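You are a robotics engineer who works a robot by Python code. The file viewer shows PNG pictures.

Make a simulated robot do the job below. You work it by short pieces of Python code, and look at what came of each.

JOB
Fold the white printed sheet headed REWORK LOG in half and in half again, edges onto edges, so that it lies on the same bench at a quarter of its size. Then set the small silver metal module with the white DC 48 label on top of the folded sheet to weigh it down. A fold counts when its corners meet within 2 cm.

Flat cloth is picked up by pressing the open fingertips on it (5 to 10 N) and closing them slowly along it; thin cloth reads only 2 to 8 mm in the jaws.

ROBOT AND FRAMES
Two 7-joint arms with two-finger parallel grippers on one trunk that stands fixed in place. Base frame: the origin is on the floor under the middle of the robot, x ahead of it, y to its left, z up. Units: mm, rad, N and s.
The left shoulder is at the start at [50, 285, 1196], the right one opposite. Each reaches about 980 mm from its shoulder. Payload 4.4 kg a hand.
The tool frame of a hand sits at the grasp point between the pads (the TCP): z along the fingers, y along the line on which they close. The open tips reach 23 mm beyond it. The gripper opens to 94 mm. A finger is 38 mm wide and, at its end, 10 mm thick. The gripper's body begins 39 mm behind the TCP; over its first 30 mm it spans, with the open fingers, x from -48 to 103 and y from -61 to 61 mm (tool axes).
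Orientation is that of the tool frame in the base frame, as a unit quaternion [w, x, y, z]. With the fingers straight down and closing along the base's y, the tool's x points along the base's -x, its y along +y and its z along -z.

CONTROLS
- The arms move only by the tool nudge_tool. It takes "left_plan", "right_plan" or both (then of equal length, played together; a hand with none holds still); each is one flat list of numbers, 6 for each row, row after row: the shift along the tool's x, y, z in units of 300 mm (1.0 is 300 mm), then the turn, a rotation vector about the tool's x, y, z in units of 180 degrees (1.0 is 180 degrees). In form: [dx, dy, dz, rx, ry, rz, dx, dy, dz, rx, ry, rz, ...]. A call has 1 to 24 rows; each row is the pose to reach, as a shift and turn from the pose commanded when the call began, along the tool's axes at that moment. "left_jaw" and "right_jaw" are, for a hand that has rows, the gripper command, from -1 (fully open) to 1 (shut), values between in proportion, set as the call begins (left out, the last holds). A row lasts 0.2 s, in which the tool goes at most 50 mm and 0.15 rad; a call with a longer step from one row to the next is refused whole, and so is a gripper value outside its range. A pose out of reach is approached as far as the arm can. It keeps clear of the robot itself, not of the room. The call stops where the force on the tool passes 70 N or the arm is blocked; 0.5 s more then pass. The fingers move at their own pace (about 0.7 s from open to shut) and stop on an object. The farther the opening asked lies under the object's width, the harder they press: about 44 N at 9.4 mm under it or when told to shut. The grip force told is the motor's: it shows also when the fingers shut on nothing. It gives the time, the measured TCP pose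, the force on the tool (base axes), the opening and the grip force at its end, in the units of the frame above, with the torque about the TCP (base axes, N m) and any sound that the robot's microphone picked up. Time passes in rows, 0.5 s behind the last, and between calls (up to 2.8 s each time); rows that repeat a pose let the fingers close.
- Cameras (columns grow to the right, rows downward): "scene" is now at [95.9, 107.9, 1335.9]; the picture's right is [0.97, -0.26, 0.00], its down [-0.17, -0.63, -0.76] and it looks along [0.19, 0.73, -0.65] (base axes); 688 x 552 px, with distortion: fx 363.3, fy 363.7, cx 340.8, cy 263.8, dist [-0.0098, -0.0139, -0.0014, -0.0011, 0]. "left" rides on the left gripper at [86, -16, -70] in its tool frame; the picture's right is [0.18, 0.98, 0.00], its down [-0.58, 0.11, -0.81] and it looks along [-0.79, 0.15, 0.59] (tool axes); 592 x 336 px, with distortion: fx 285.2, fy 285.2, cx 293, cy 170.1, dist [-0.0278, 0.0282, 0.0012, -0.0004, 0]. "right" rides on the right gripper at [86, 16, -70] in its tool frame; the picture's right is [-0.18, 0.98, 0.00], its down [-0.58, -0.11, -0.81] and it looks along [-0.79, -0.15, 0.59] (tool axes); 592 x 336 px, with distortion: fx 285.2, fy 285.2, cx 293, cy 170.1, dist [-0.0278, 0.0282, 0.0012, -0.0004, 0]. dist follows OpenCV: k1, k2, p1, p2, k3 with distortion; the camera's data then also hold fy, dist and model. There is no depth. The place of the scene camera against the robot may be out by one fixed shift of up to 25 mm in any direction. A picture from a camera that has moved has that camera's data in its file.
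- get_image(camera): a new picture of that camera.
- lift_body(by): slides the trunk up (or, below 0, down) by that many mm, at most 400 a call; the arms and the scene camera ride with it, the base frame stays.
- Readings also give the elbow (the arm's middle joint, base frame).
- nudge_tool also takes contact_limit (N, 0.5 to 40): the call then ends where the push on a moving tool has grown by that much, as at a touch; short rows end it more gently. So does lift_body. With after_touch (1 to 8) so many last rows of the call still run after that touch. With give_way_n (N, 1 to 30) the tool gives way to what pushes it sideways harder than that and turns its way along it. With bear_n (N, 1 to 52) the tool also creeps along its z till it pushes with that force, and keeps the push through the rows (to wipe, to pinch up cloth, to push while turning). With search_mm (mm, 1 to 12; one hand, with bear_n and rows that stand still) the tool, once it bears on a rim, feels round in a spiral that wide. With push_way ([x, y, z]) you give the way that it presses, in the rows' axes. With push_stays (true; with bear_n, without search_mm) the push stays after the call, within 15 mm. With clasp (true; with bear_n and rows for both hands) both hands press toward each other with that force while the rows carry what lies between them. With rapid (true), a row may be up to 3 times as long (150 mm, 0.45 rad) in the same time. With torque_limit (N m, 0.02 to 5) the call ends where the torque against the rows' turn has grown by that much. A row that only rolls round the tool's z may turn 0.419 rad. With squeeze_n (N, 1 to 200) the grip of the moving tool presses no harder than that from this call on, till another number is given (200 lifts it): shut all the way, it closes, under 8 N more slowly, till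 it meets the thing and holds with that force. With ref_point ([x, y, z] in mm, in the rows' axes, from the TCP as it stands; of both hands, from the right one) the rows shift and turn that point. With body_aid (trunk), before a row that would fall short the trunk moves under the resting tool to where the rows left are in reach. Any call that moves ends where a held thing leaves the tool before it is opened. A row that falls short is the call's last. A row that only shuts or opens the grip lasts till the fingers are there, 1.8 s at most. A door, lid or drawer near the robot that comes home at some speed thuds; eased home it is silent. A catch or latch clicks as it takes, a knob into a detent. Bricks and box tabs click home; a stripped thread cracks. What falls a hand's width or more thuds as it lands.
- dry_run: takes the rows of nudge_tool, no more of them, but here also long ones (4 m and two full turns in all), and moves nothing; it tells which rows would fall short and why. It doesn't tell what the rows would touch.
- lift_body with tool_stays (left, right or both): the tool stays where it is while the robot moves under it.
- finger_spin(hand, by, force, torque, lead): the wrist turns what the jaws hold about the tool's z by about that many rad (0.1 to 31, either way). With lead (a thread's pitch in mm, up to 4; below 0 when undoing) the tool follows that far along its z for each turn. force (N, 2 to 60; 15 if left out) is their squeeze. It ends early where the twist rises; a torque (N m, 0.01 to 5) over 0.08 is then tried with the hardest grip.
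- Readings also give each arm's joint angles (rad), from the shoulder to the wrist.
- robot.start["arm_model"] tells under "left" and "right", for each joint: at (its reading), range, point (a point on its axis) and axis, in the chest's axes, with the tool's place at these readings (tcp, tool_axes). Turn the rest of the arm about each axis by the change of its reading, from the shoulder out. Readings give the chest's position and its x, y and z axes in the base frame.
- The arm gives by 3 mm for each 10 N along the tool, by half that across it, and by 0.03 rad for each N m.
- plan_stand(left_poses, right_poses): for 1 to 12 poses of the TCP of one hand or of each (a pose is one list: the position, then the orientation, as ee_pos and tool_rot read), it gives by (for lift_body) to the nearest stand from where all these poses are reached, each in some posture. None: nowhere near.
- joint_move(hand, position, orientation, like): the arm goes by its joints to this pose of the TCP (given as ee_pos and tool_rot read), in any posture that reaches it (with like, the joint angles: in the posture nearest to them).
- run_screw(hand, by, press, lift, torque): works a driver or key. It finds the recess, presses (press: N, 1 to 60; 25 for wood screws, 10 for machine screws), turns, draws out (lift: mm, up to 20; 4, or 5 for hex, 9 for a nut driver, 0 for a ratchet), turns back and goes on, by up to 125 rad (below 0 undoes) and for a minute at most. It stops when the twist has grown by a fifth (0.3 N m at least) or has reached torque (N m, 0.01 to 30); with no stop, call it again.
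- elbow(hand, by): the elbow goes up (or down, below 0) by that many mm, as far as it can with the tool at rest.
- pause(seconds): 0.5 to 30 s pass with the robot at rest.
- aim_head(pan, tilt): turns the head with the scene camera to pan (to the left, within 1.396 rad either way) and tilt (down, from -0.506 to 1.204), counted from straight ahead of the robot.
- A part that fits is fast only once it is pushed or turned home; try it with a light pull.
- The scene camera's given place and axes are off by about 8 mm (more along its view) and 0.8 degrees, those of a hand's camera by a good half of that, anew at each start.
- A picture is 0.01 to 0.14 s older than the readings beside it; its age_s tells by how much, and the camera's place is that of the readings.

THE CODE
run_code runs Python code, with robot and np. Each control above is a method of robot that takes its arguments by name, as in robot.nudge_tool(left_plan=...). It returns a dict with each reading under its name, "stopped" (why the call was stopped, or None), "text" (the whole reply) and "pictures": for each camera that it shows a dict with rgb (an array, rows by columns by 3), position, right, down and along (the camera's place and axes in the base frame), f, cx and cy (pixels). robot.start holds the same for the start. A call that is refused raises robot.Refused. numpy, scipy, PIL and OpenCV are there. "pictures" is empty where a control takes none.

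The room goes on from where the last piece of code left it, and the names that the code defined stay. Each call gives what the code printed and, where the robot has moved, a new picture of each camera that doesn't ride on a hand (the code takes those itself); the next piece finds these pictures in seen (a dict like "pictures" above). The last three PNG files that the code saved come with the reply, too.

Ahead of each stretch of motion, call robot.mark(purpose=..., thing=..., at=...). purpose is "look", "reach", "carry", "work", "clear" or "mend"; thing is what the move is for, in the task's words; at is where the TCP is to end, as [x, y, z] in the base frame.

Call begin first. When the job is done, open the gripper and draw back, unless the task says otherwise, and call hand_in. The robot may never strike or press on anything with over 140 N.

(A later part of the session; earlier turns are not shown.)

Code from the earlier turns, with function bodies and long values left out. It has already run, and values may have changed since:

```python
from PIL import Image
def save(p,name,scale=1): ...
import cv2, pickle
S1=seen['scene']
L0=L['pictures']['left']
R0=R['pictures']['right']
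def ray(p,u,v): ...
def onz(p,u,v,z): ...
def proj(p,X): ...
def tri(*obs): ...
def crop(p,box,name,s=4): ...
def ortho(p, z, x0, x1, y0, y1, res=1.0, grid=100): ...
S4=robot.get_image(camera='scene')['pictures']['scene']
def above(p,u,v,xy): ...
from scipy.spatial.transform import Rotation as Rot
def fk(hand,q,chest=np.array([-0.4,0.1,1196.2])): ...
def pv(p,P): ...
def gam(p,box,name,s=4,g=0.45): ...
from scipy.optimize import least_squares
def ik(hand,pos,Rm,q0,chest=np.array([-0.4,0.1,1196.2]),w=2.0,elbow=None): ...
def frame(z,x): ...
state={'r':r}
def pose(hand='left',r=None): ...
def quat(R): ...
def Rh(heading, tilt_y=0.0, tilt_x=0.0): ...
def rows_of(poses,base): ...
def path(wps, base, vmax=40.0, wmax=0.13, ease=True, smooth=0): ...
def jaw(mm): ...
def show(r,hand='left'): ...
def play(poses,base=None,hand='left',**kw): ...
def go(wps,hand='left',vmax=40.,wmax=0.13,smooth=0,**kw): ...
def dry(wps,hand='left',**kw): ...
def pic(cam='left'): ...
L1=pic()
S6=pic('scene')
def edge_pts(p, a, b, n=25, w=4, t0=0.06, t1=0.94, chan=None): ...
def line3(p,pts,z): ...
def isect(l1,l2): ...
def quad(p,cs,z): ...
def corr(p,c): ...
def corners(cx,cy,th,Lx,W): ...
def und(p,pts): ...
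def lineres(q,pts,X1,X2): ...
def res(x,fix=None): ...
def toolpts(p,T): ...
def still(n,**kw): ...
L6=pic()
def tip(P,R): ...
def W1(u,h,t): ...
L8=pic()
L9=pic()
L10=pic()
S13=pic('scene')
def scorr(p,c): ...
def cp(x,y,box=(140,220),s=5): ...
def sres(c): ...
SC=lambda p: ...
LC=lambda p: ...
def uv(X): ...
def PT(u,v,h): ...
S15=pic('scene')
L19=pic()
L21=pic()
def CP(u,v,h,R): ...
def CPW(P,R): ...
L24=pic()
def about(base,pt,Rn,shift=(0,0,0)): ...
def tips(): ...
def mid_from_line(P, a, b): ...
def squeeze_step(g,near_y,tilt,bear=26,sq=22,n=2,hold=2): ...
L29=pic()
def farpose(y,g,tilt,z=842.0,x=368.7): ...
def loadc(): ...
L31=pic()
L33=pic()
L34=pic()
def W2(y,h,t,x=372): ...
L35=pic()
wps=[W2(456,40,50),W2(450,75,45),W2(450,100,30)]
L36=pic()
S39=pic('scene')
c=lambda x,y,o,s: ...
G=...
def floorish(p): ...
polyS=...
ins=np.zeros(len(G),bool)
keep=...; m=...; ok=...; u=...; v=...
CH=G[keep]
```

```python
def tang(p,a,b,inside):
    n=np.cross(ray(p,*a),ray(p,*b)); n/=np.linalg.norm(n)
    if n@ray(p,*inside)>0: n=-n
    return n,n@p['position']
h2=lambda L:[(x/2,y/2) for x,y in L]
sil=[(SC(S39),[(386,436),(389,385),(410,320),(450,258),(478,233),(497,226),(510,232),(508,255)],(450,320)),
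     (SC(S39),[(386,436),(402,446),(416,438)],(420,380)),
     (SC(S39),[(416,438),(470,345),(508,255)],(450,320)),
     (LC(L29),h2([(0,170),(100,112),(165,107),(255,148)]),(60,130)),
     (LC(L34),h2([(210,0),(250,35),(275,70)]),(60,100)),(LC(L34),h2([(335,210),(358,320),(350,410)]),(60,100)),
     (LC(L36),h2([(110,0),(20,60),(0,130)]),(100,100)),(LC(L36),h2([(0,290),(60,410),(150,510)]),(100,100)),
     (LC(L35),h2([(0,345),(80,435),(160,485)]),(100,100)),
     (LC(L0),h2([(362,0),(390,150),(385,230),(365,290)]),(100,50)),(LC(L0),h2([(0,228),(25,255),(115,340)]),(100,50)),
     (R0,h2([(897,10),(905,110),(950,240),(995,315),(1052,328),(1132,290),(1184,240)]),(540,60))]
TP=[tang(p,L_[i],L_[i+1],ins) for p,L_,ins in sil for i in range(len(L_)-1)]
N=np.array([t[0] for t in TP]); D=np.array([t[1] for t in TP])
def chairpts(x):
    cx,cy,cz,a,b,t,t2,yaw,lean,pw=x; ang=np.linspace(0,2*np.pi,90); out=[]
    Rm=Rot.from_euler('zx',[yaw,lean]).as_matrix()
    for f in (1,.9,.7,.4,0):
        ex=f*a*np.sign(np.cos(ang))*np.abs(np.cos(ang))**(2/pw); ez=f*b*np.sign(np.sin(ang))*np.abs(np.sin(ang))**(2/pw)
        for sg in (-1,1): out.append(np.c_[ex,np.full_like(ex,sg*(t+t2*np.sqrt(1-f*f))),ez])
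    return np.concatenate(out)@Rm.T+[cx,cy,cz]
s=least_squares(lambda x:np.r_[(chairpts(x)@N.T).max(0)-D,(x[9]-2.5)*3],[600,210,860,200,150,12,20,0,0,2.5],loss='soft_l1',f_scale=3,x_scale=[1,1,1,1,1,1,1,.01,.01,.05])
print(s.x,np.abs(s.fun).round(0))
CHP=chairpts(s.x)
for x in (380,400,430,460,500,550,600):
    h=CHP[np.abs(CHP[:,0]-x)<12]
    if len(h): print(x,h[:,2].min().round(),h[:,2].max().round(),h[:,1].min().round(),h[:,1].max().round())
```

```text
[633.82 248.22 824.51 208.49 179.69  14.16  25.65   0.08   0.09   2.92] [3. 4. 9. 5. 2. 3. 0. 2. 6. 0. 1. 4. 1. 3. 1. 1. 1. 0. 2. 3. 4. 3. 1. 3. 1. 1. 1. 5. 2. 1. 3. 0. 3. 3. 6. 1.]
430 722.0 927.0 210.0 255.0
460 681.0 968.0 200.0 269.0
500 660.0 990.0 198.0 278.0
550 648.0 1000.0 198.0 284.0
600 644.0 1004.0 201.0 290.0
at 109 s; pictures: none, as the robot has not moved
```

```python
from scipy.spatial import cKDTree
CT=cKDTree(CHP)
def handpts(p,R,side=1,g=0):
    T=[[x,y,z] for x in (-48,0,48) for y in (-61,0,61) for z in (-39,-70,-100)]+[[x,side*16+y,z] for x in (70,108) for y in (-22,22) for z in (-50,-95)]+[[x,y,z] for x in (-19,19) for y in (-g/2-12,g/2+12) for z in (23,-10)]
    return p+np.array(T,float)@R.T
def armclear(hand,q,ch,tree):
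    p,R,pts,_=fk(hand,q,ch); fa=pts[3]+np.linspace(0,1,20)[:,None]*(pts[5]-pts[3])
    return round(tree.query(fa)[0].min()-45),round(tree.query(handpts(p,R,1 if hand=='right' else -1))[0].min())
RR=Rh(72,tilt_y=-45); print(RR[:,2],RR[:,0])
chest=np.array(state['r']['chest position'])
rw=[(np.array([420,150,1085.]),Rh(45,tilt_y=-18)),(np.array([345,285,1015.]),Rh(68,tilt_y=-38)),tip([352,345,935],RR)]
q=np.array(state['r']['right_joint angles'])
for p,R in path(rw+[tip([366,412,900],RR),tip([366,412,856],RR)],pose('right'),vmax=45,wmax=0.14,smooth=1):
    q,e=ik('right',p,R,q,chest); print(p.round(),q,round(e,1),fk('right',q,chest)[2][3].round(),armclear('right',q,chest,CT))
dry(rw+[tip([366,412,856],RR)],'right')
# lowest layer's side edge
p,R=L36['tool']; q_=LC(L36); apex=p+R@[15,0,-23]
from scipy.optimize import brentq
prev=None;s_=0
for a,b in [(620,38),(660,62),(700,125),(750,205),(790,300),(815,385),(832,455)]:
    d=ray(q_,a/2,b/2); ts=np.arange(90,330,.5); X=q_['position']+ts[:,None]*d
    sx=0 if prev is None else s_+np.linalg.norm(X-prev,axis=1)
    f=np.abs(np.linalg.norm(X-apex,axis=1)-np.hypot(106,sx)); k=f.argmin(); s_=0 if prev is None else sx[k]; prev=X[k]; print(round(s_),f[k].round(1),X[k].round(),(R.T@(X[k]-p)).round())
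```

```text
[ 0.22  0.67 -0.71] [-0.22 -0.67 -0.71]
[ 561.   26. 1109.] [ 1.54  0.2  -1.29  1.59 -1.62  1.83 -1.83] 0.0 [ 464. -350. 1164.] (285, 194)
[ 539.   46. 1105.] [ 1.53  0.18 -1.3   1.65 -1.65  1.79 -1.88] 0.0 [ 465. -342. 1162.] (276, 174)
[ 514.   67. 1101.] [ 1.53  0.15 -1.31  1.7  -1.69  1.76 -1.93] 0.0 [ 466. -329. 1160.] (266, 152)
[ 489.   89. 1097.] [ 1.53  0.12 -1.32  1.75 -1.72  1.72 -1.98] 0.0 [ 468. -315. 1158.] (259, 134)
[ 464.  111. 1092.] [ 1.52  0.08 -1.34  1.79 -1.76  1.68 -2.03] 0.0 [ 469. -300. 1157.] (255, 120)
[ 439.  134. 1087.] [ 1.52  0.04 -1.35  1.83 -1.8   1.65 -2.08] 0.0 [ 469. -282. 1156.] (251, 113)
[ 417.  160. 1078.] [ 1.51 -0.01 -1.38  1.84 -1.86  1.59 -2.13] 0.0 [ 468. -261. 1152.] (245, 105)
[ 396.  192. 1063.] [ 1.49 -0.06 -1.41  1.85 -1.95  1.5  -2.17] 0.0 [ 466. -241. 1140.] (233, 98)
[ 377.  227. 1045.] [ 1.46 -0.11 -1.45  1.84 -2.05  1.4  -2.21] 0.0 [ 461. -218. 1127.] (217, 96)
[ 360.  260. 1026.] [ 1.42 -0.16 -1.5   1.82 -2.14  1.29 -2.25] 0.0 [ 455. -197. 1112.] (200, 97)
[ 349.  291. 1001.] [ 1.38 -0.2  -1.55  1.77 -2.24  1.18 -2.29] 0.0 [ 448. -180. 1094.] (177, 91)
[347. 319. 971.] [ 1.32 -0.24 -1.61  1.71 -2.34  1.07 -2.31] 0.0 [ 439. -165. 1071.] (149, 67)
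[352. 350. 944.] [ 1.28 -0.29 -1.64  1.6  -2.39  0.99 -2.34] 0.0 [ 427. -144. 1055.] (122, 60)
[357. 379. 920.] [ 1.24 -0.36 -1.67  1.48 -2.39  0.93 -2.37] 0.0 [ 414. -119. 1046.] (102, 66)
[360. 394. 895.] [ 1.12 -0.38 -1.63  1.4  -2.46  0.95 -2.47] 0.1 [ 392. -110. 1004.] (86, 64)
[361. 397. 872.] [ 1.01 -0.38 -1.59  1.36 -2.52  0.96 -2.55] 0.1 [ 372. -110.  968.] (77, 60)
every row is in reach
0 0.1 [358. 426. 883.] [14.  7. 83.]
13 0.2 [362. 437. 877.] [10. 19. 82.]
36 0.2 [378. 453. 870.] [-6. 36. 81.]
72 0.0 [402. 477. 859.] [-30.  63.  79.]
127 0.0 [444. 509. 842.] [-72.  98.  78.]
197 0.0 [500. 546. 823.] [-129.  140.   76.]
242 11.6 [533. 576. 829.] [-161.  163.   56.]
at 109 s; pictures: scene
```

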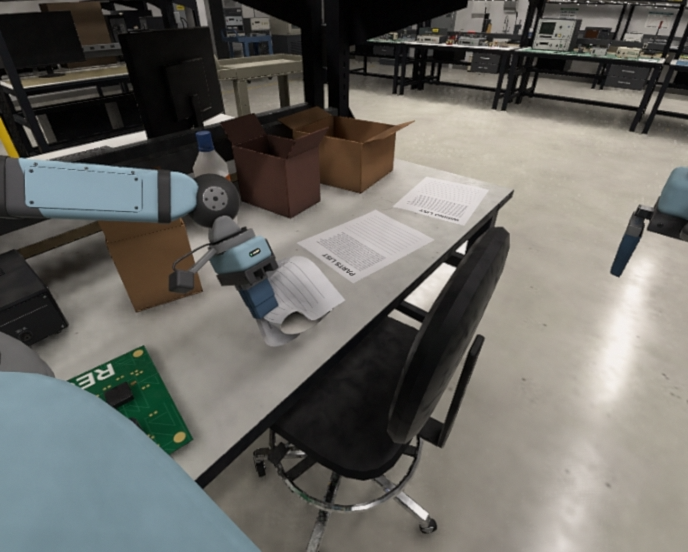

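```python
rw=[(np.array([415,150,1085.]),Rh(42,tilt_y=-18)),(np.array([338,270,985.]),Rh(62,tilt_y=-38))]
robot.mark(purpose='reach',thing='REWORK LOG sheet: hold the folded flaps',at=[338,270,985])
go(rw,'right',vmax=42,wmax=0.14,smooth=1,right_jaw=jaw(70))
R1=pic('right'); save(R1,'r1.png',2); S40=pic('scene'); L37=pic(); save(L37,'l37.png',2)
```

```text
t 111.9 stopped None pos [337.1, 269.0, 984.3] F [0.7, -0.9, -0.5] T [0.01, 0.01, -0.02] open 70.1 grip 0.1 elbow [454.8, -181.9, 1128.9] q [1.475, -0.197, -1.656, 1.845, -2.262, 1.178, -2.051] chest z 1169.2
  > right joints allow a turn about the tool's z of: [2.443, -1.396]
at 112 s; pictures: scene, r1.png, l37.png
```

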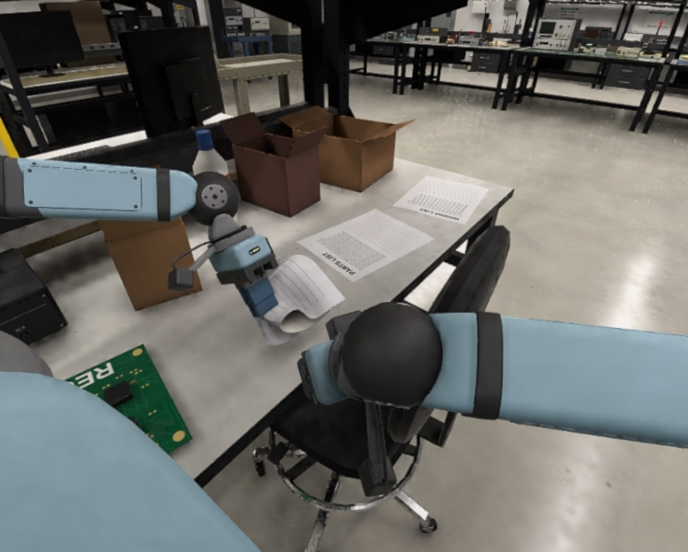

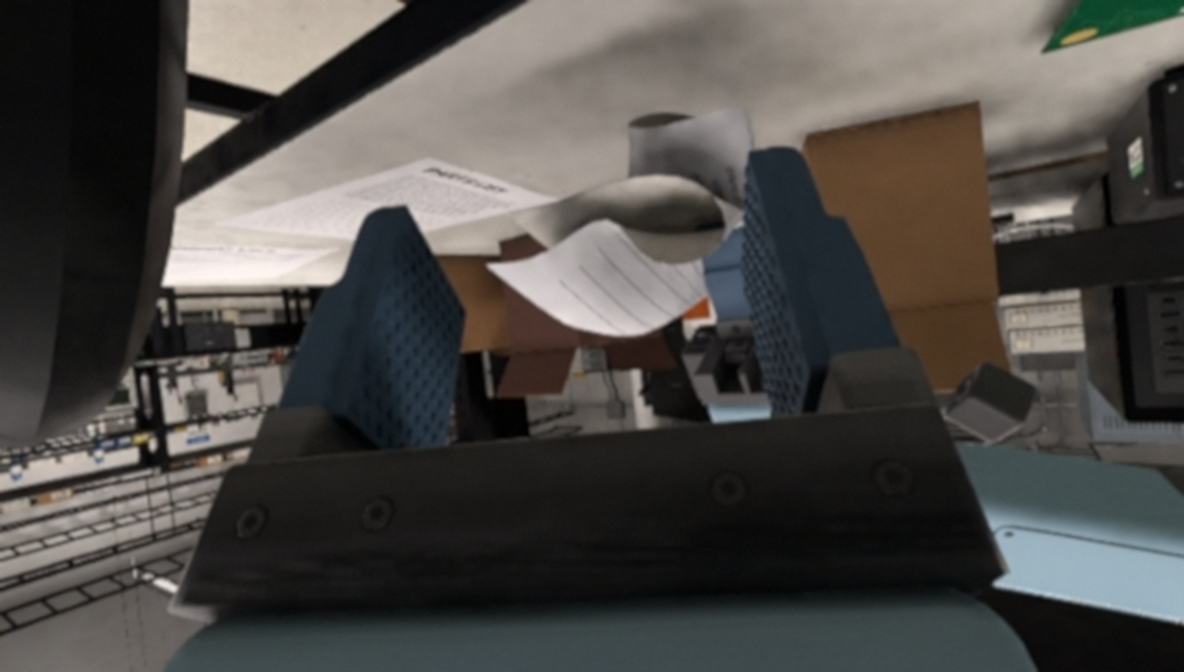

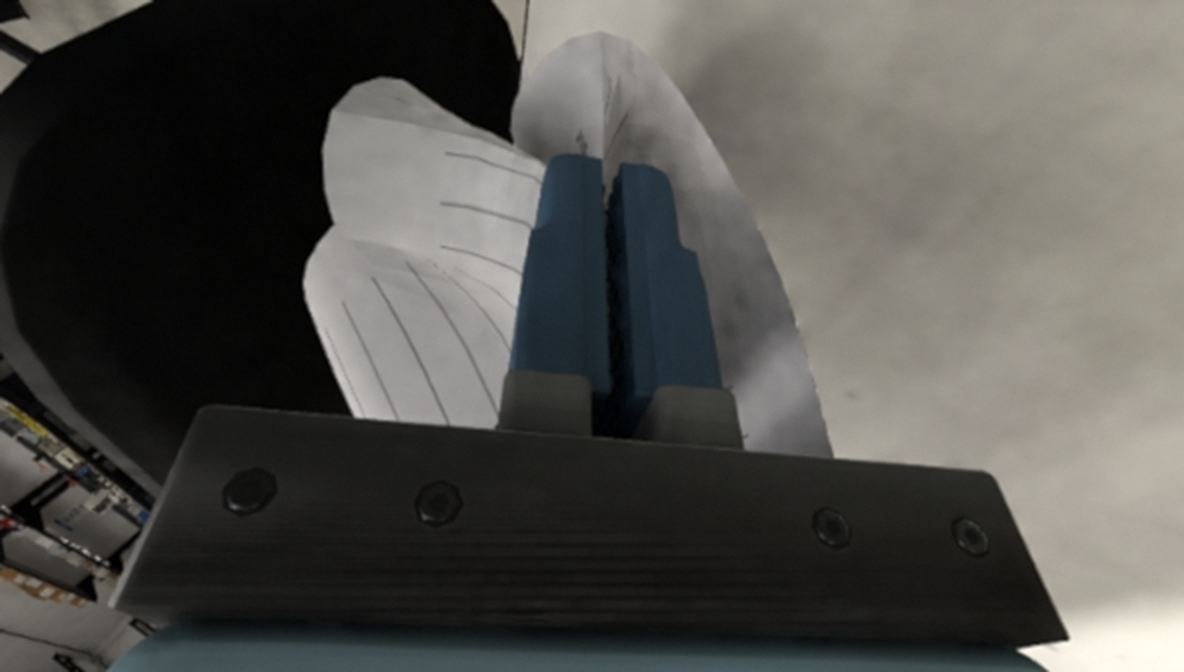

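```python
def flipcrop(p,box,name,s=5,g=0.8):
    a=(255*(p['rgb']/255.)**g).astype('u1'); im=Image.fromarray(a).crop(box).rotate(180); im.resize((im.width*s,im.height*s),Image.BICUBIC).save(name)
flipcrop(R1,(220,35,410,200),'a.png',6)
print('near hinge',tri((R1,362,108),(LC(L37),190,39),(SC(S40),281,331)))
print('far hinge',tri((R1,372,56),(LC(L37),305,16)))
print('outer near corner',tri((R1,243,132),(SC(S40),345,298)))
```

```text
near hinge (array([357.15, 397.58, 944.36]), [array([ 0.9, -4.2]), array([-4.4, -1.6]), array([ 0.1, -2.2])])
far hinge (array([353.57, 427.96, 898.08]), [array([ 2.4, -2.1]), array([-2.8,  5.2])])
outer near corner (array([461.96, 365.11, 951.48]), [array([-0.1,  0. ]), array([-0.,  0.])])
at 112 s; pictures: a.png
```

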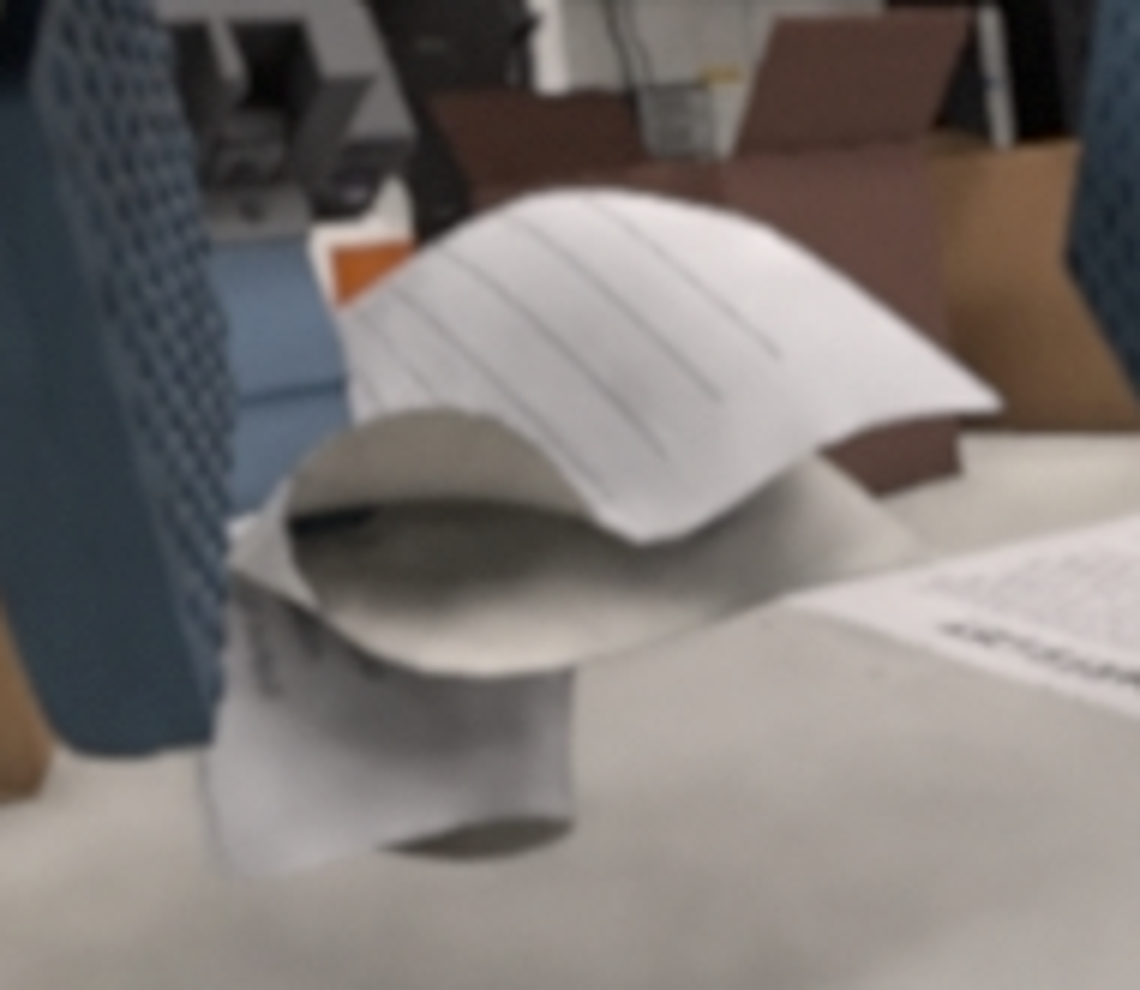

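```python
def fc(x,y,box=(220,35,410,200),s=6): return (box[2]-1-((x+.5)/s-.5),box[3]-1-((y+.5)/s-.5))
sc=lambda x,y:c(x,y,(225,250),8)
p,R=L37['tool']
def rep(nm,*o):
    X,e=tri(*o); print(nm,X.round(),'tool',(R.T@(X-p)).round(),e); return X
S=SC(S39)
rep('line9 end',(R1,*fc(780,358)),(S,*sc(797,385)))
rep('line8 end',(R1,*fc(720,402)),(S,*sc(745,428)))
rep('line7 end',(R1,*fc(667,458)),(S,*sc(703,470)))
rep('dip',(R1,*fc(640,543)),(S,*sc(705,560)))
rep('bulge',(R1,*fc(460,408)),(S,*sc(570,490)))
rep('inner near corner',(R1,*fc(925,552)),(S,*sc(868,470)))
# follow line 9 and the open edge by epipolar match
def curve(pa,A,pb,Bc):
    Bc=np.array(Bc,float); Bd=np.concatenate([np.linspace(Bc[i],Bc[i+1],25) for i in range(len(Bc)-1)])
    for a in A:
        best=min((np.abs(np.concatenate(tri((pa,*a),(pb,*b))[1])).sum(),tuple(b)) for b in Bd); X,e=tri((pa,*a),(pb,*best[1])); print('  ',X.round(),(R.T@(X-p)).round(),round(best[0],1))
curve(R1,[fc(*t) for t in [(720,305),(660,252),(592,198)]],S,[sc(*t) for t in [(797,385),(700,265),(620,165),(580,122),(530,97)]])
curve(R1,[fc(*t) for t in [(920,340),(840,280),(770,230),(700,205)]],S,[sc(*t) for t in [(960,400),(860,280),(760,150),(700,85),(650,55),(580,48),(530,65)]])
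for t in np.arange(230,420,30): X=R1['position']+t*ray(R1,*fc(572,825)); print(t,X.round(),np.linalg.norm(X-[354,428,898]).round(),proj(LC(L37),X)[0].round()*2)
```

```text
line9 end [435. 384. 962.] tool [-62. -69.  33.] [array([ 0.2, -0. ]), array([ 0.1, -0. ])]
line8 end [425. 388. 957.] tool [-52. -63.  36.] [array([ 0.8, -0.2]), array([ 0.5, -0.1])]
line7 end [416. 391. 950.] tool [-44. -56.  41.] [array([ 0.7, -0.2]), array([ 0.4, -0.1])]
dip [405. 381. 940.] tool [-32. -60.  54.] [array([-0.4,  0.1]), array([-0.2,  0.1])]
bulge [386. 397. 962.] tool [-14. -57.  28.] [array([-0.3,  0.1]), array([-0.1,  0.1])]
inner near corner [456. 382. 928.] tool [-83. -54.  64.] [array([ 2.3, -0.5]), array([ 1.4, -0.3])]
   [435. 398. 971.] [-62. -61.  19.] 0.0
   [436. 415. 980.] [-64. -51.   3.] 0.0
   [439. 438. 991.] [-66. -35. -18.] 0.0
   [461. 380. 962.] [-88. -72.  36.] 0.2
   [463. 401. 972.] [-90. -59.  17.] 0.0
   [467. 423. 982.] [-94. -44.  -3.] 0.0
   [470. 448. 988.] [-98. -25. -20.] 0.0
230 [379. 366. 911.] 68.0 [374.  60.]
260 [394. 391. 901.] 54.0 [466. 126.]
290 [408. 416. 892.] 55.0 [544. 184.]
320 [422. 440. 882.] 71.0 [612. 234.]
350 [436. 465. 872.] 93.0 [674. 280.]
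380 [450. 490. 863.] 119.0 [726. 318.]
410 [464. 514. 853.] 147.0 [774. 354.]
at 112 s; pictures: none, as the robot has not moved
```

```python
wps=[W2(415,104,40),W2(372,102,54),W2(349,84,60),W2(345,48,60)]
dry(wps)
robot.mark(purpose='work',thing='REWORK LOG sheet: lay the second fold down',at=[float(x) for x in W2(448,34,60)[0]])
go(wps,vmax=18,wmax=0.11,smooth=1)
L38=pic(); save(L38,'l38.png',2); R2p=pic('right'); flipcrop(R2p,(100,0,500,220),'a.png',3); S41=pic('scene')
```

```text
every row is in reach
t 114.1 stopped None pos [370.8, 366.8, 898.0] F [0.3, -0.5, 0.0] T [0.03, 0.01, 0.0] open 1.6 grip 44.0 elbow [69.8, 703.3, 1156.3] q [0.888, 1.562, -1.421, 2.129, 2.512, -0.827, -0.133] chest z 1169.2
  > left joints allow a turn about the tool's z of: [2.793, -3.142]
at 114 s; pictures: scene, l38.png, a.png
```

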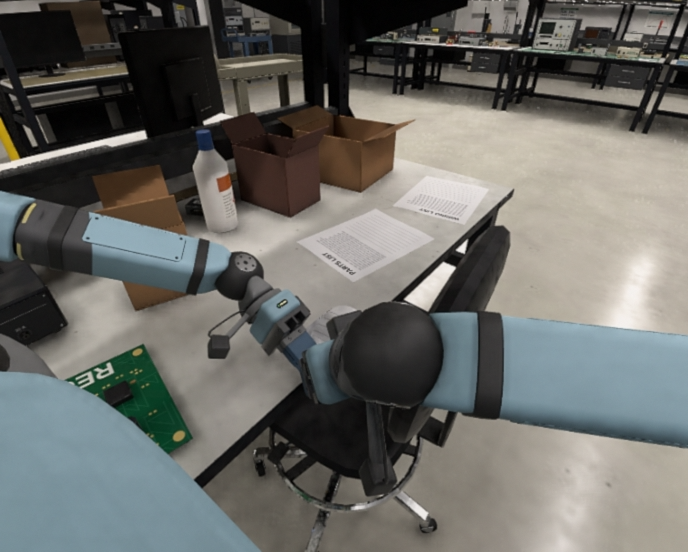

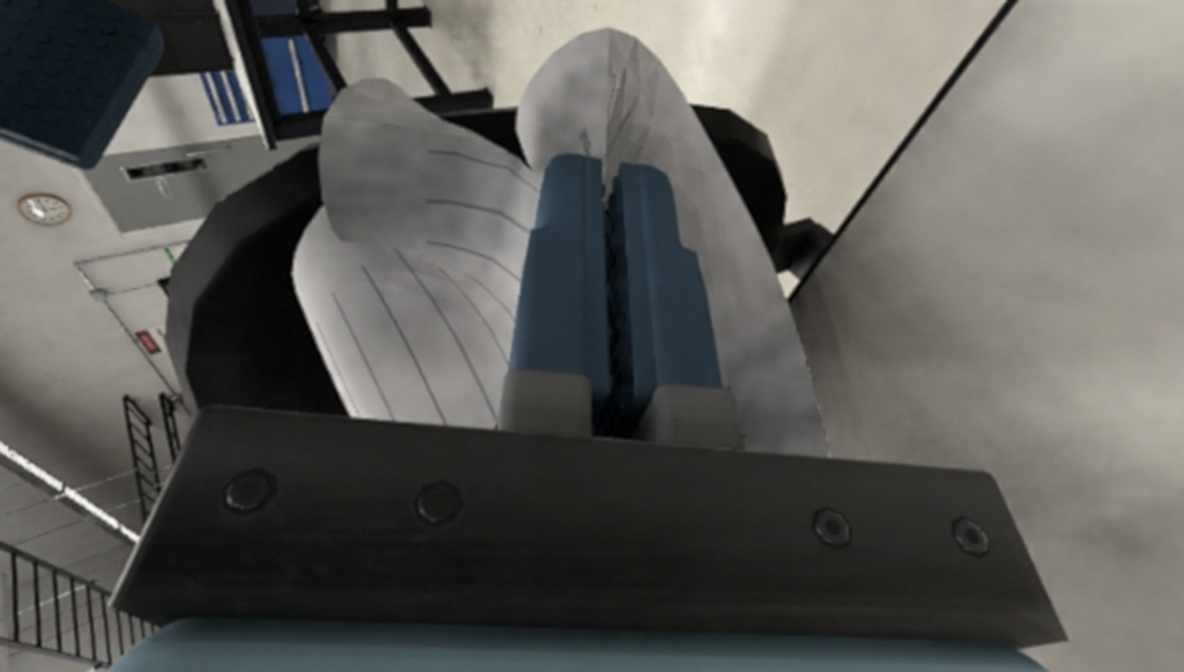

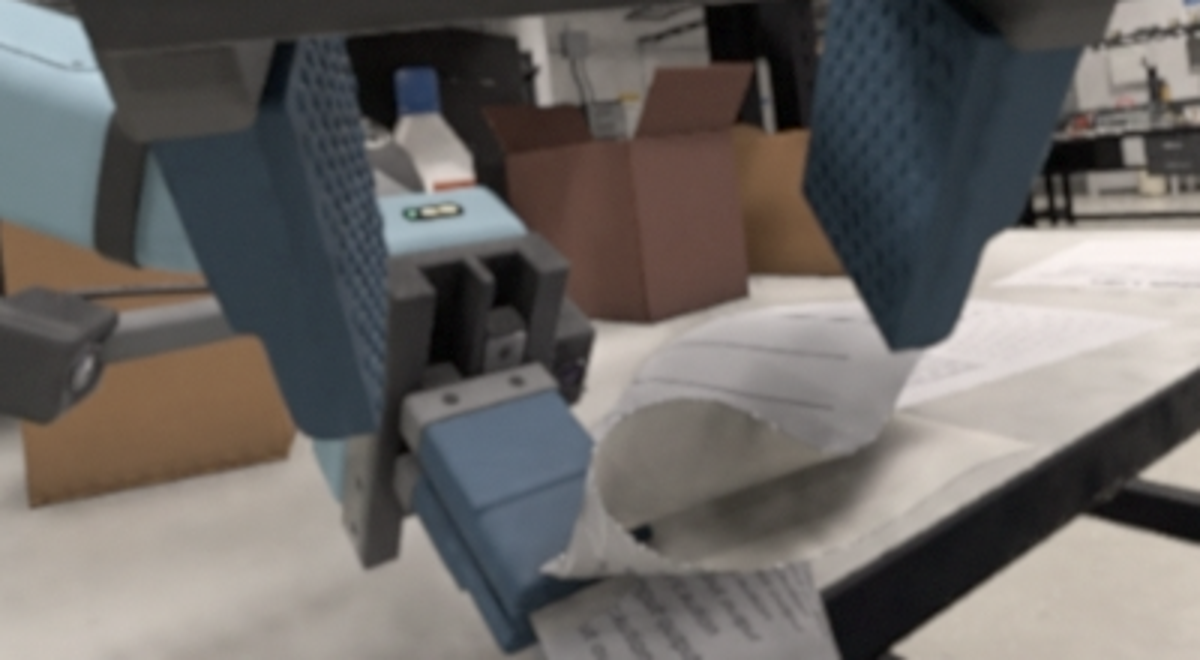

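```python
p,R=L38['tool']
for a,b in [(660,62),(700,125),(750,215),(790,300),(815,385),(832,455)]:
    for z in (843,855):
        X=onz(LC(L38),a/2,b/2,z); print((a,b),z,X.round(),(R.T@(X-p)).round(),np.linalg.norm(X-(p+R@[15,0,-23])).round(),end=' | ')
    print()
flipcrop(R2p,(130,0,380,130),'a.png',5,1.0); gam(L38,(300,0,480,240),'b.png',4,1.5)
```

```text
(660, 62) 843 [361. 305. 843.] [10. 17. 81.] 105.0 | (660, 62) 855 [353. 318. 855.] [18. 13. 64.] 88.0 | 
(700, 125) 843 [366. 327. 843.] [ 5. 28. 62.] 90.0 | (700, 125) 855 [357. 337. 855.] [14. 23. 47.] 74.0 | 
(750, 215) 843 [374. 353. 843.] [-3. 41. 39.] 77.0 | (750, 215) 855 [364. 361. 855.] [ 6. 34. 27.] 61.0 | 
(790, 300) 843 [383. 375. 843.] [-12.  52.  20.] 73.0 | (790, 300) 855 [372. 380. 855.] [-1. 44. 10.] 57.0 | 
(815, 385) 843 [395. 394. 843.] [-24.  61.   4.] 78.0 | (815, 385) 855 [383. 397. 855.] [-12.  52.  -4.] 62.0 | 
(832, 455) 843 [406. 409. 843.] [-36.  69.  -9.] 86.0 | (832, 455) 855 [393. 410. 855.] [-22.  59. -16.] 70.0 |
at 114 s; pictures: a.png, b.png
```

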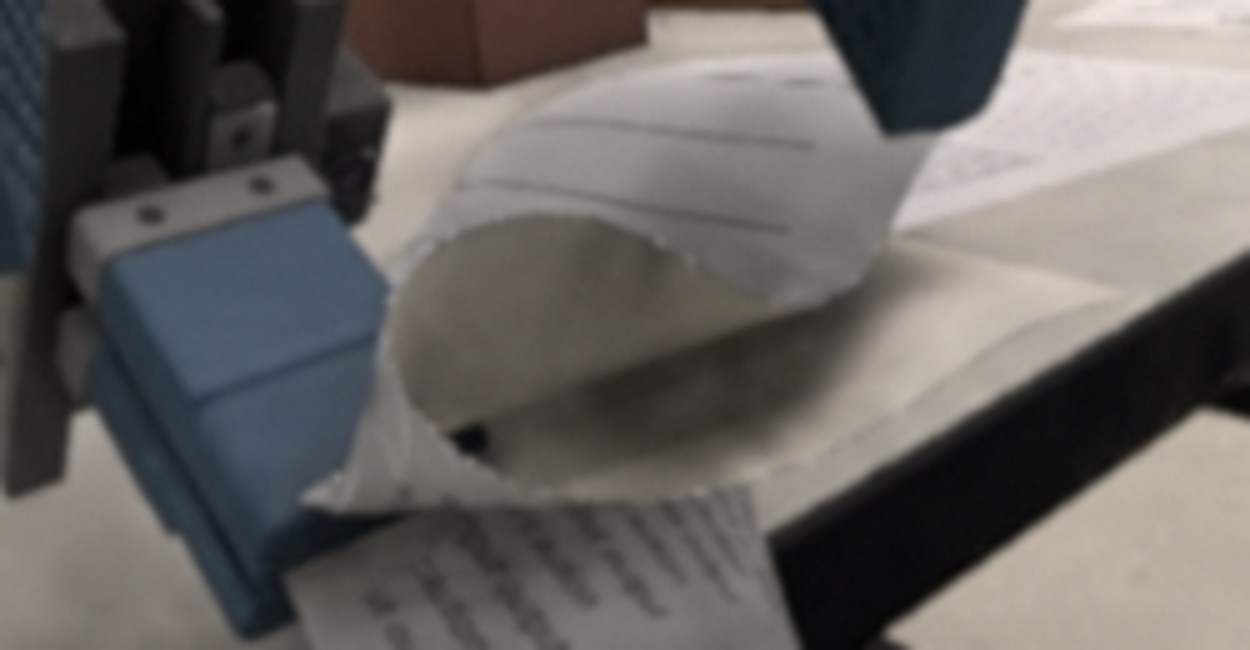

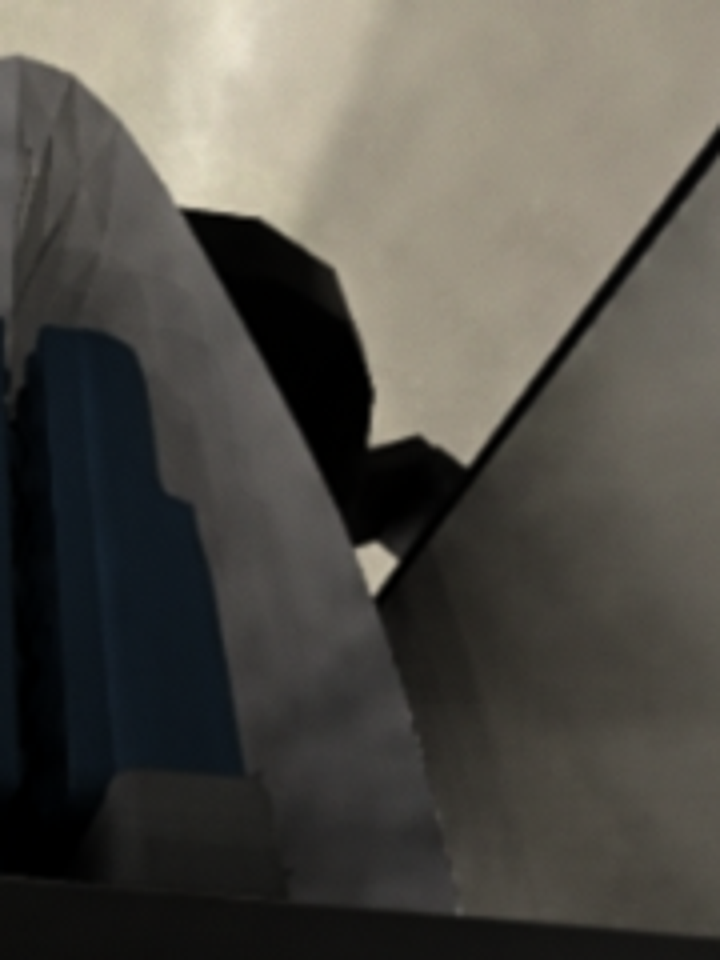

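```python
def both(lw,rw_,vl=20,vr=20,wmax=0.11,smooth=1,lag=0,**kw):
    bl,br=pose('left'),pose('right'); a=[bl]*lag+path(lw,bl,vl,wmax,smooth=smooth); b=path(rw_,br,vr,wmax,smooth=smooth)
    n=max(len(a),len(b)); a+= [a[-1]]*(n-len(a)); b+=[b[-1]]*(n-len(b))
    r=robot.nudge_tool(left_plan=rows_of(a,bl),right_plan=rows_of(b,br),**kw); state['r']=r; show(r,'left'); print('R',r['right_ee_pos'],r['right_force'],r['right_opening']); return r
lw=[W2(315,48,60,345),W2(284,40,60,322),W2(284,20,60,320)]
rw=[(np.array([335,250,1055.]),Rh(62,tilt_y=-30))]
robot.mark(purpose='mend',thing='REWORK LOG sheet: smooth the curled lower layer',at=[float(x) for x in lw[-1][0]])
both(lw,rw,vl=16,vr=28,lag=1)
L39=pic(); save(L39,'l39.png',2); R3p=pic('right'); flipcrop(R3p,(50,0,550,240),'a.png',2)
```

```text
t 116.7 stopped None pos [320.8, 302.9, 874.6] F [0.1, 0.4, 0.9] T [0.07, 0.02, 0.0] open 1.6 grip 43.9 elbow [81.8, 703.0, 1142.7] q [0.833, 1.513, -1.513, 2.267, 2.395, -0.607, -0.101] chest z 1174.3
  > left joints allow a turn about the tool's z of: [2.793, -3.142]
  > right joints allow a turn about the tool's z of: [3.316, -0.873]
R [334.8, 249.4, 1055.1] [-0.7, -0.2, -0.3] 70.1
at 117 s; pictures: scene, l39.png, a.png
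```

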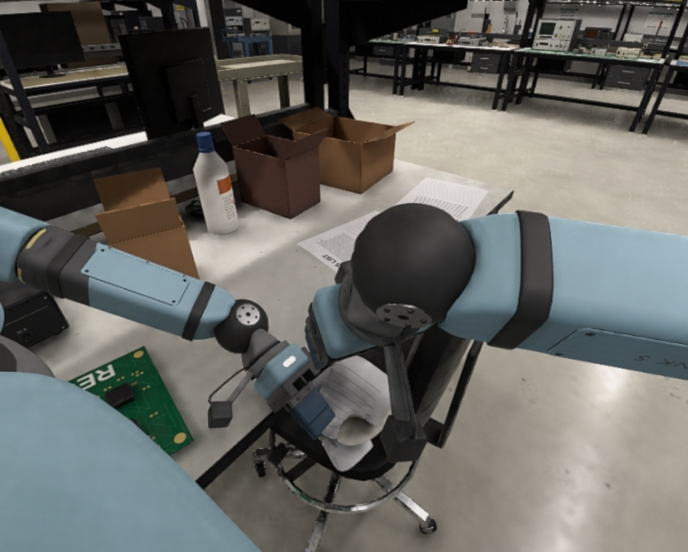

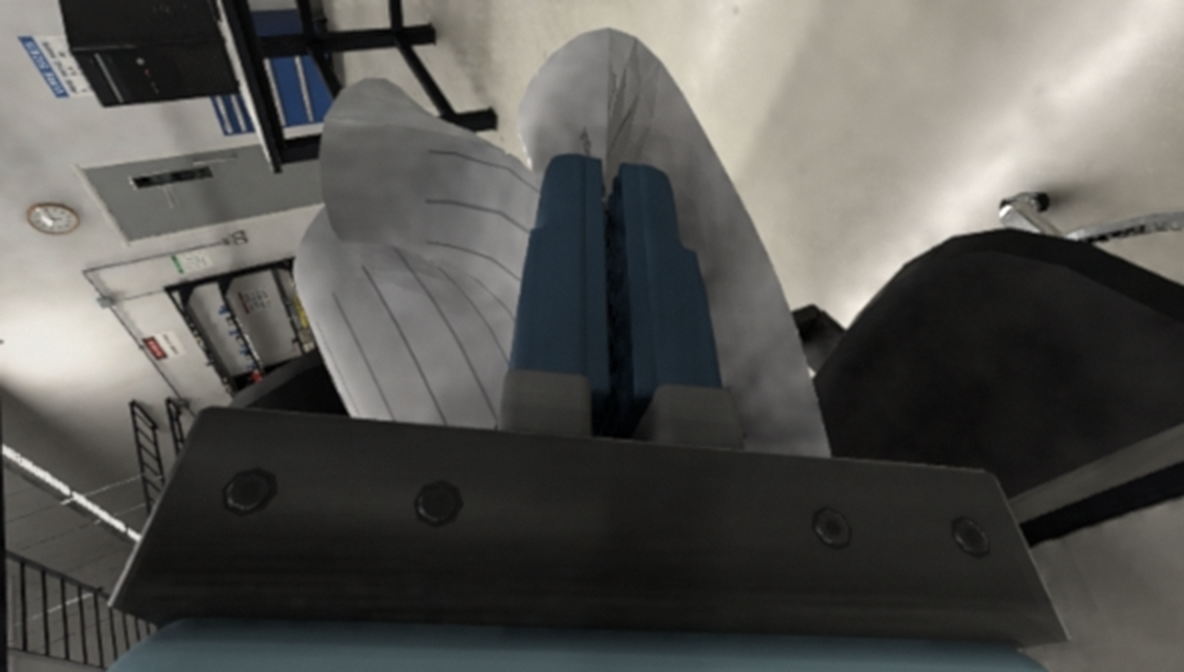

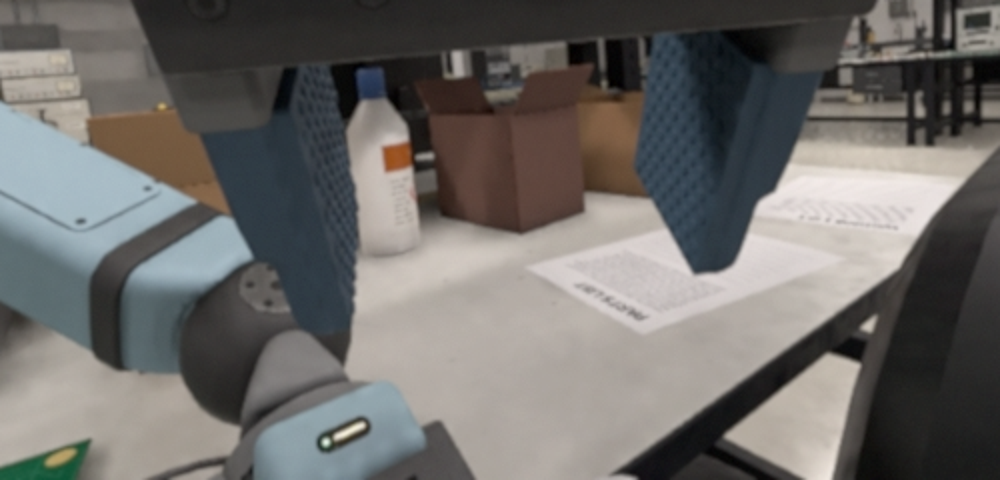

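```python
S42=pic('scene'); gam(S42,(270,340,410,480),'a.png',7,1.0); gam(L39,(240,0,450,240),'b.png',4,1.0)
```

```text
at 117 s; pictures: a.png, b.png
```

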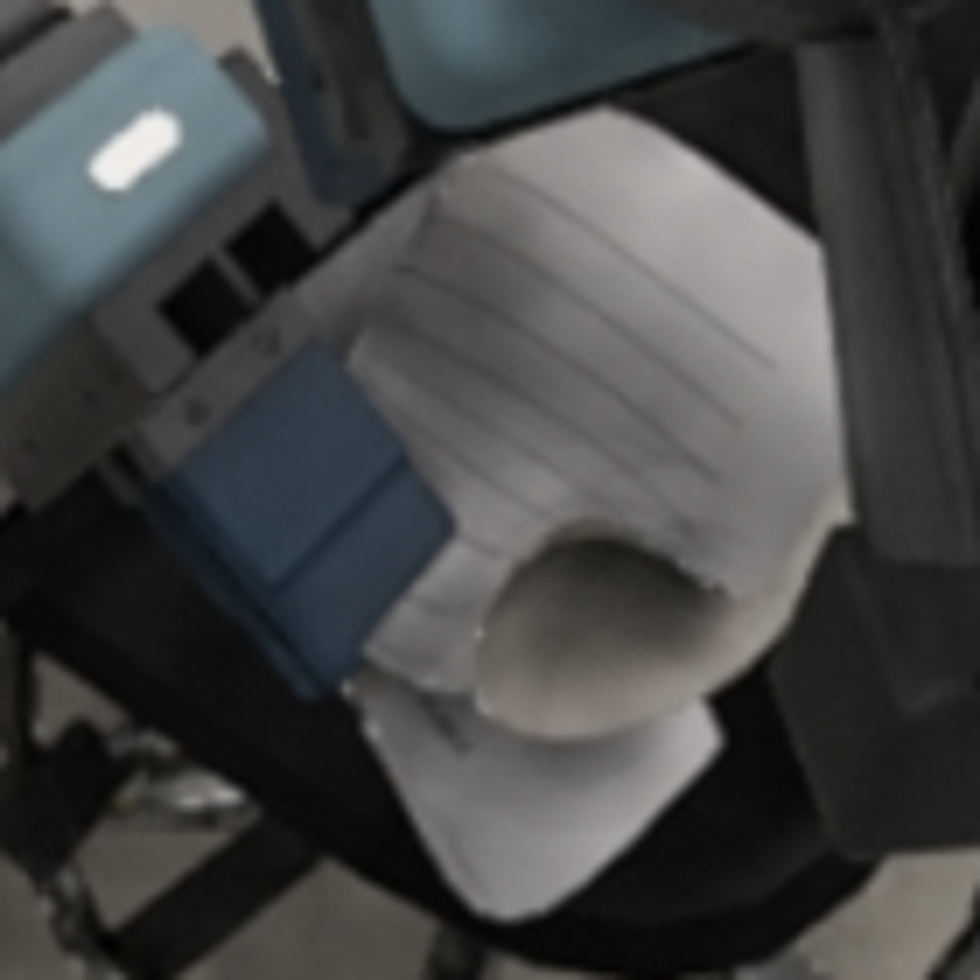

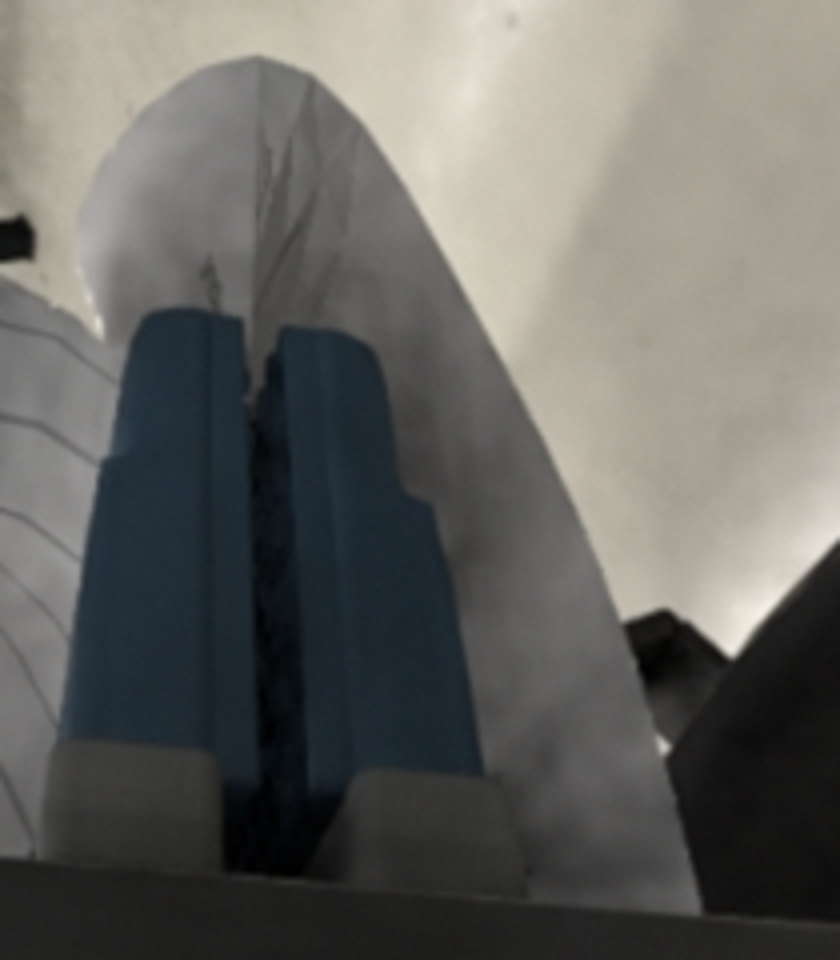

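```python
p,R=L39['tool']; q_=LC(L39)
def toolray(a,b): return R.T@(q_['position']-p), R.T@ray(q_,a/2,b/2)
for a,b in [(205,407),(990,472),(110,603),(1068,640),(165,622),(1040,648)]:
    o,d=toolray(a,b); X=o+d*(-39-o[2])/d[2]; X2=o+d*(24-o[0])/d[0]; print((a,b),X.round(1),X2.round(1))
im=cv2.resize(S42['rgb'],None,fx=5,fy=5,interpolation=cv2.INTER_CUBIC)
for yy,col in ((61,(255,0,0)),(50,(0,255,0))):
    for u,v in proj(SC(S42),toolpts(L39,[[x,sg*yy,z] for x in (24,-24) for sg in (-1,1) for z in (-39,-55,-85)])): cv2.circle(im,(int(u*5+2),int(v*5+2)),3,col,-1)
Image.fromarray(im[1500:2300,1000:1800]).save('a.png')
```

```text
(205, 407) [ 25.4 -46.1 -39. ] [ 24.  -46.8 -38.3]
(990, 472) [ 25.7  51.2 -39. ] [ 24.   53.1 -38.1]
(110, 603) [ -84.3 -102.2  -39. ] [ 24.  -47.2 -58.3]
(1068, 640) [-88.1 177.2 -39. ] [ 24.   53.3 -58.6]
(165, 622) [-110.   -99.5  -39. ] [ 24.  -42.2 -59.8]
(1040, 648) [-105.5  183.4  -39. ] [ 24.   49.1 -59.6]
at 117 s; pictures: a.png
```

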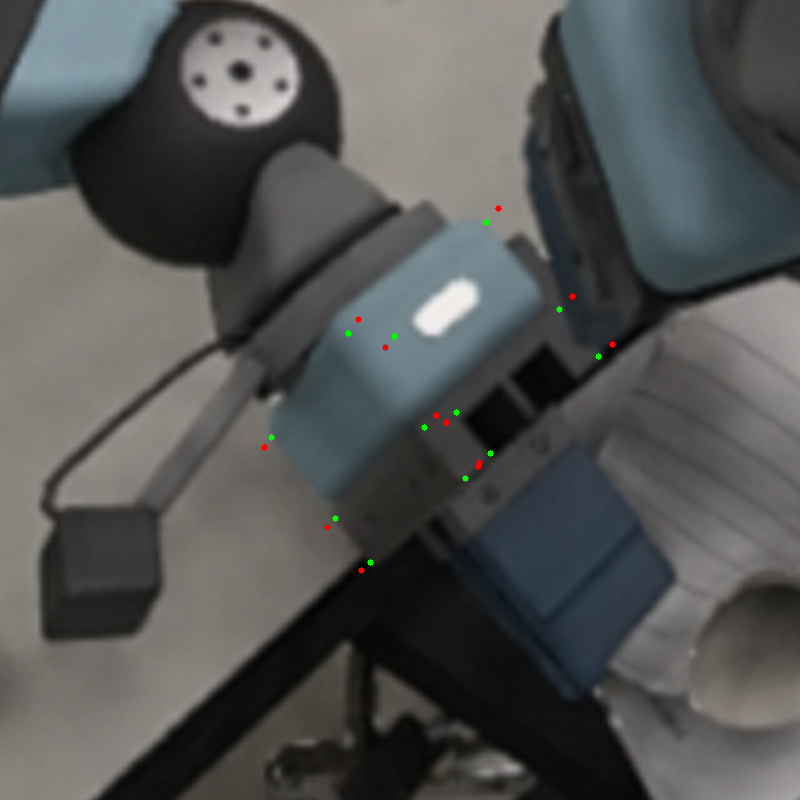

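```python
import inspect
ps=pic('scene'); pl=pic('left'); pr=pic('right')
save(ps,'s.png',2); save(pl,'l.png',2); save(pr,'r.png',2)
print(state['r']['text'])
```

```text
time_s: 116.7
left_ee_pos: [320.8, 302.9, 874.6]
left_tool_rot: [0.0, 0.0, 0.865, -0.501]
left_force: [0.1, 0.4, 0.9]
left_torque: [0.07, 0.02, 0.0]
left_opening: 1.6
left_finger_force: 43.9
left_joint angles: [0.833, 1.513, -1.513, 2.267, 2.395, -0.607, -0.101]
left_elbow: [81.8, 703.0, 1142.7]
right_ee_pos: [334.8, 249.4, 1055.1]
right_tool_rot: [0.222, -0.498, 0.827, 0.134]
right_force: [-0.7, -0.2, -0.3]
right_torque: [0.02, 0.01, 0.02]
right_opening: 70.1
right_finger_force: 0.0
right_joint angles: [1.578, -0.187, -1.525, 1.848, -1.986, 1.314, -2.142]
right_elbow: [460.2, -185.4, 1179.6]
left joints allow a turn about the tool's z of: [2.793, -3.142]
right joints allow a turn about the tool's z of: [3.316, -0.873]
trunk travel left (down, up): [-251.0, 312.0]
chest position: [-1.4, -0.0, 1174.3]
chest axes: [[1.0, 0.0, 0.0002], [0.0, 1.0, 0.0001], [-0.0002, -0.0001, 1.0]]
head pan, tilt: [0.698, 0.62]
at 117 s; pictures: s.png, l.png, r.png
```

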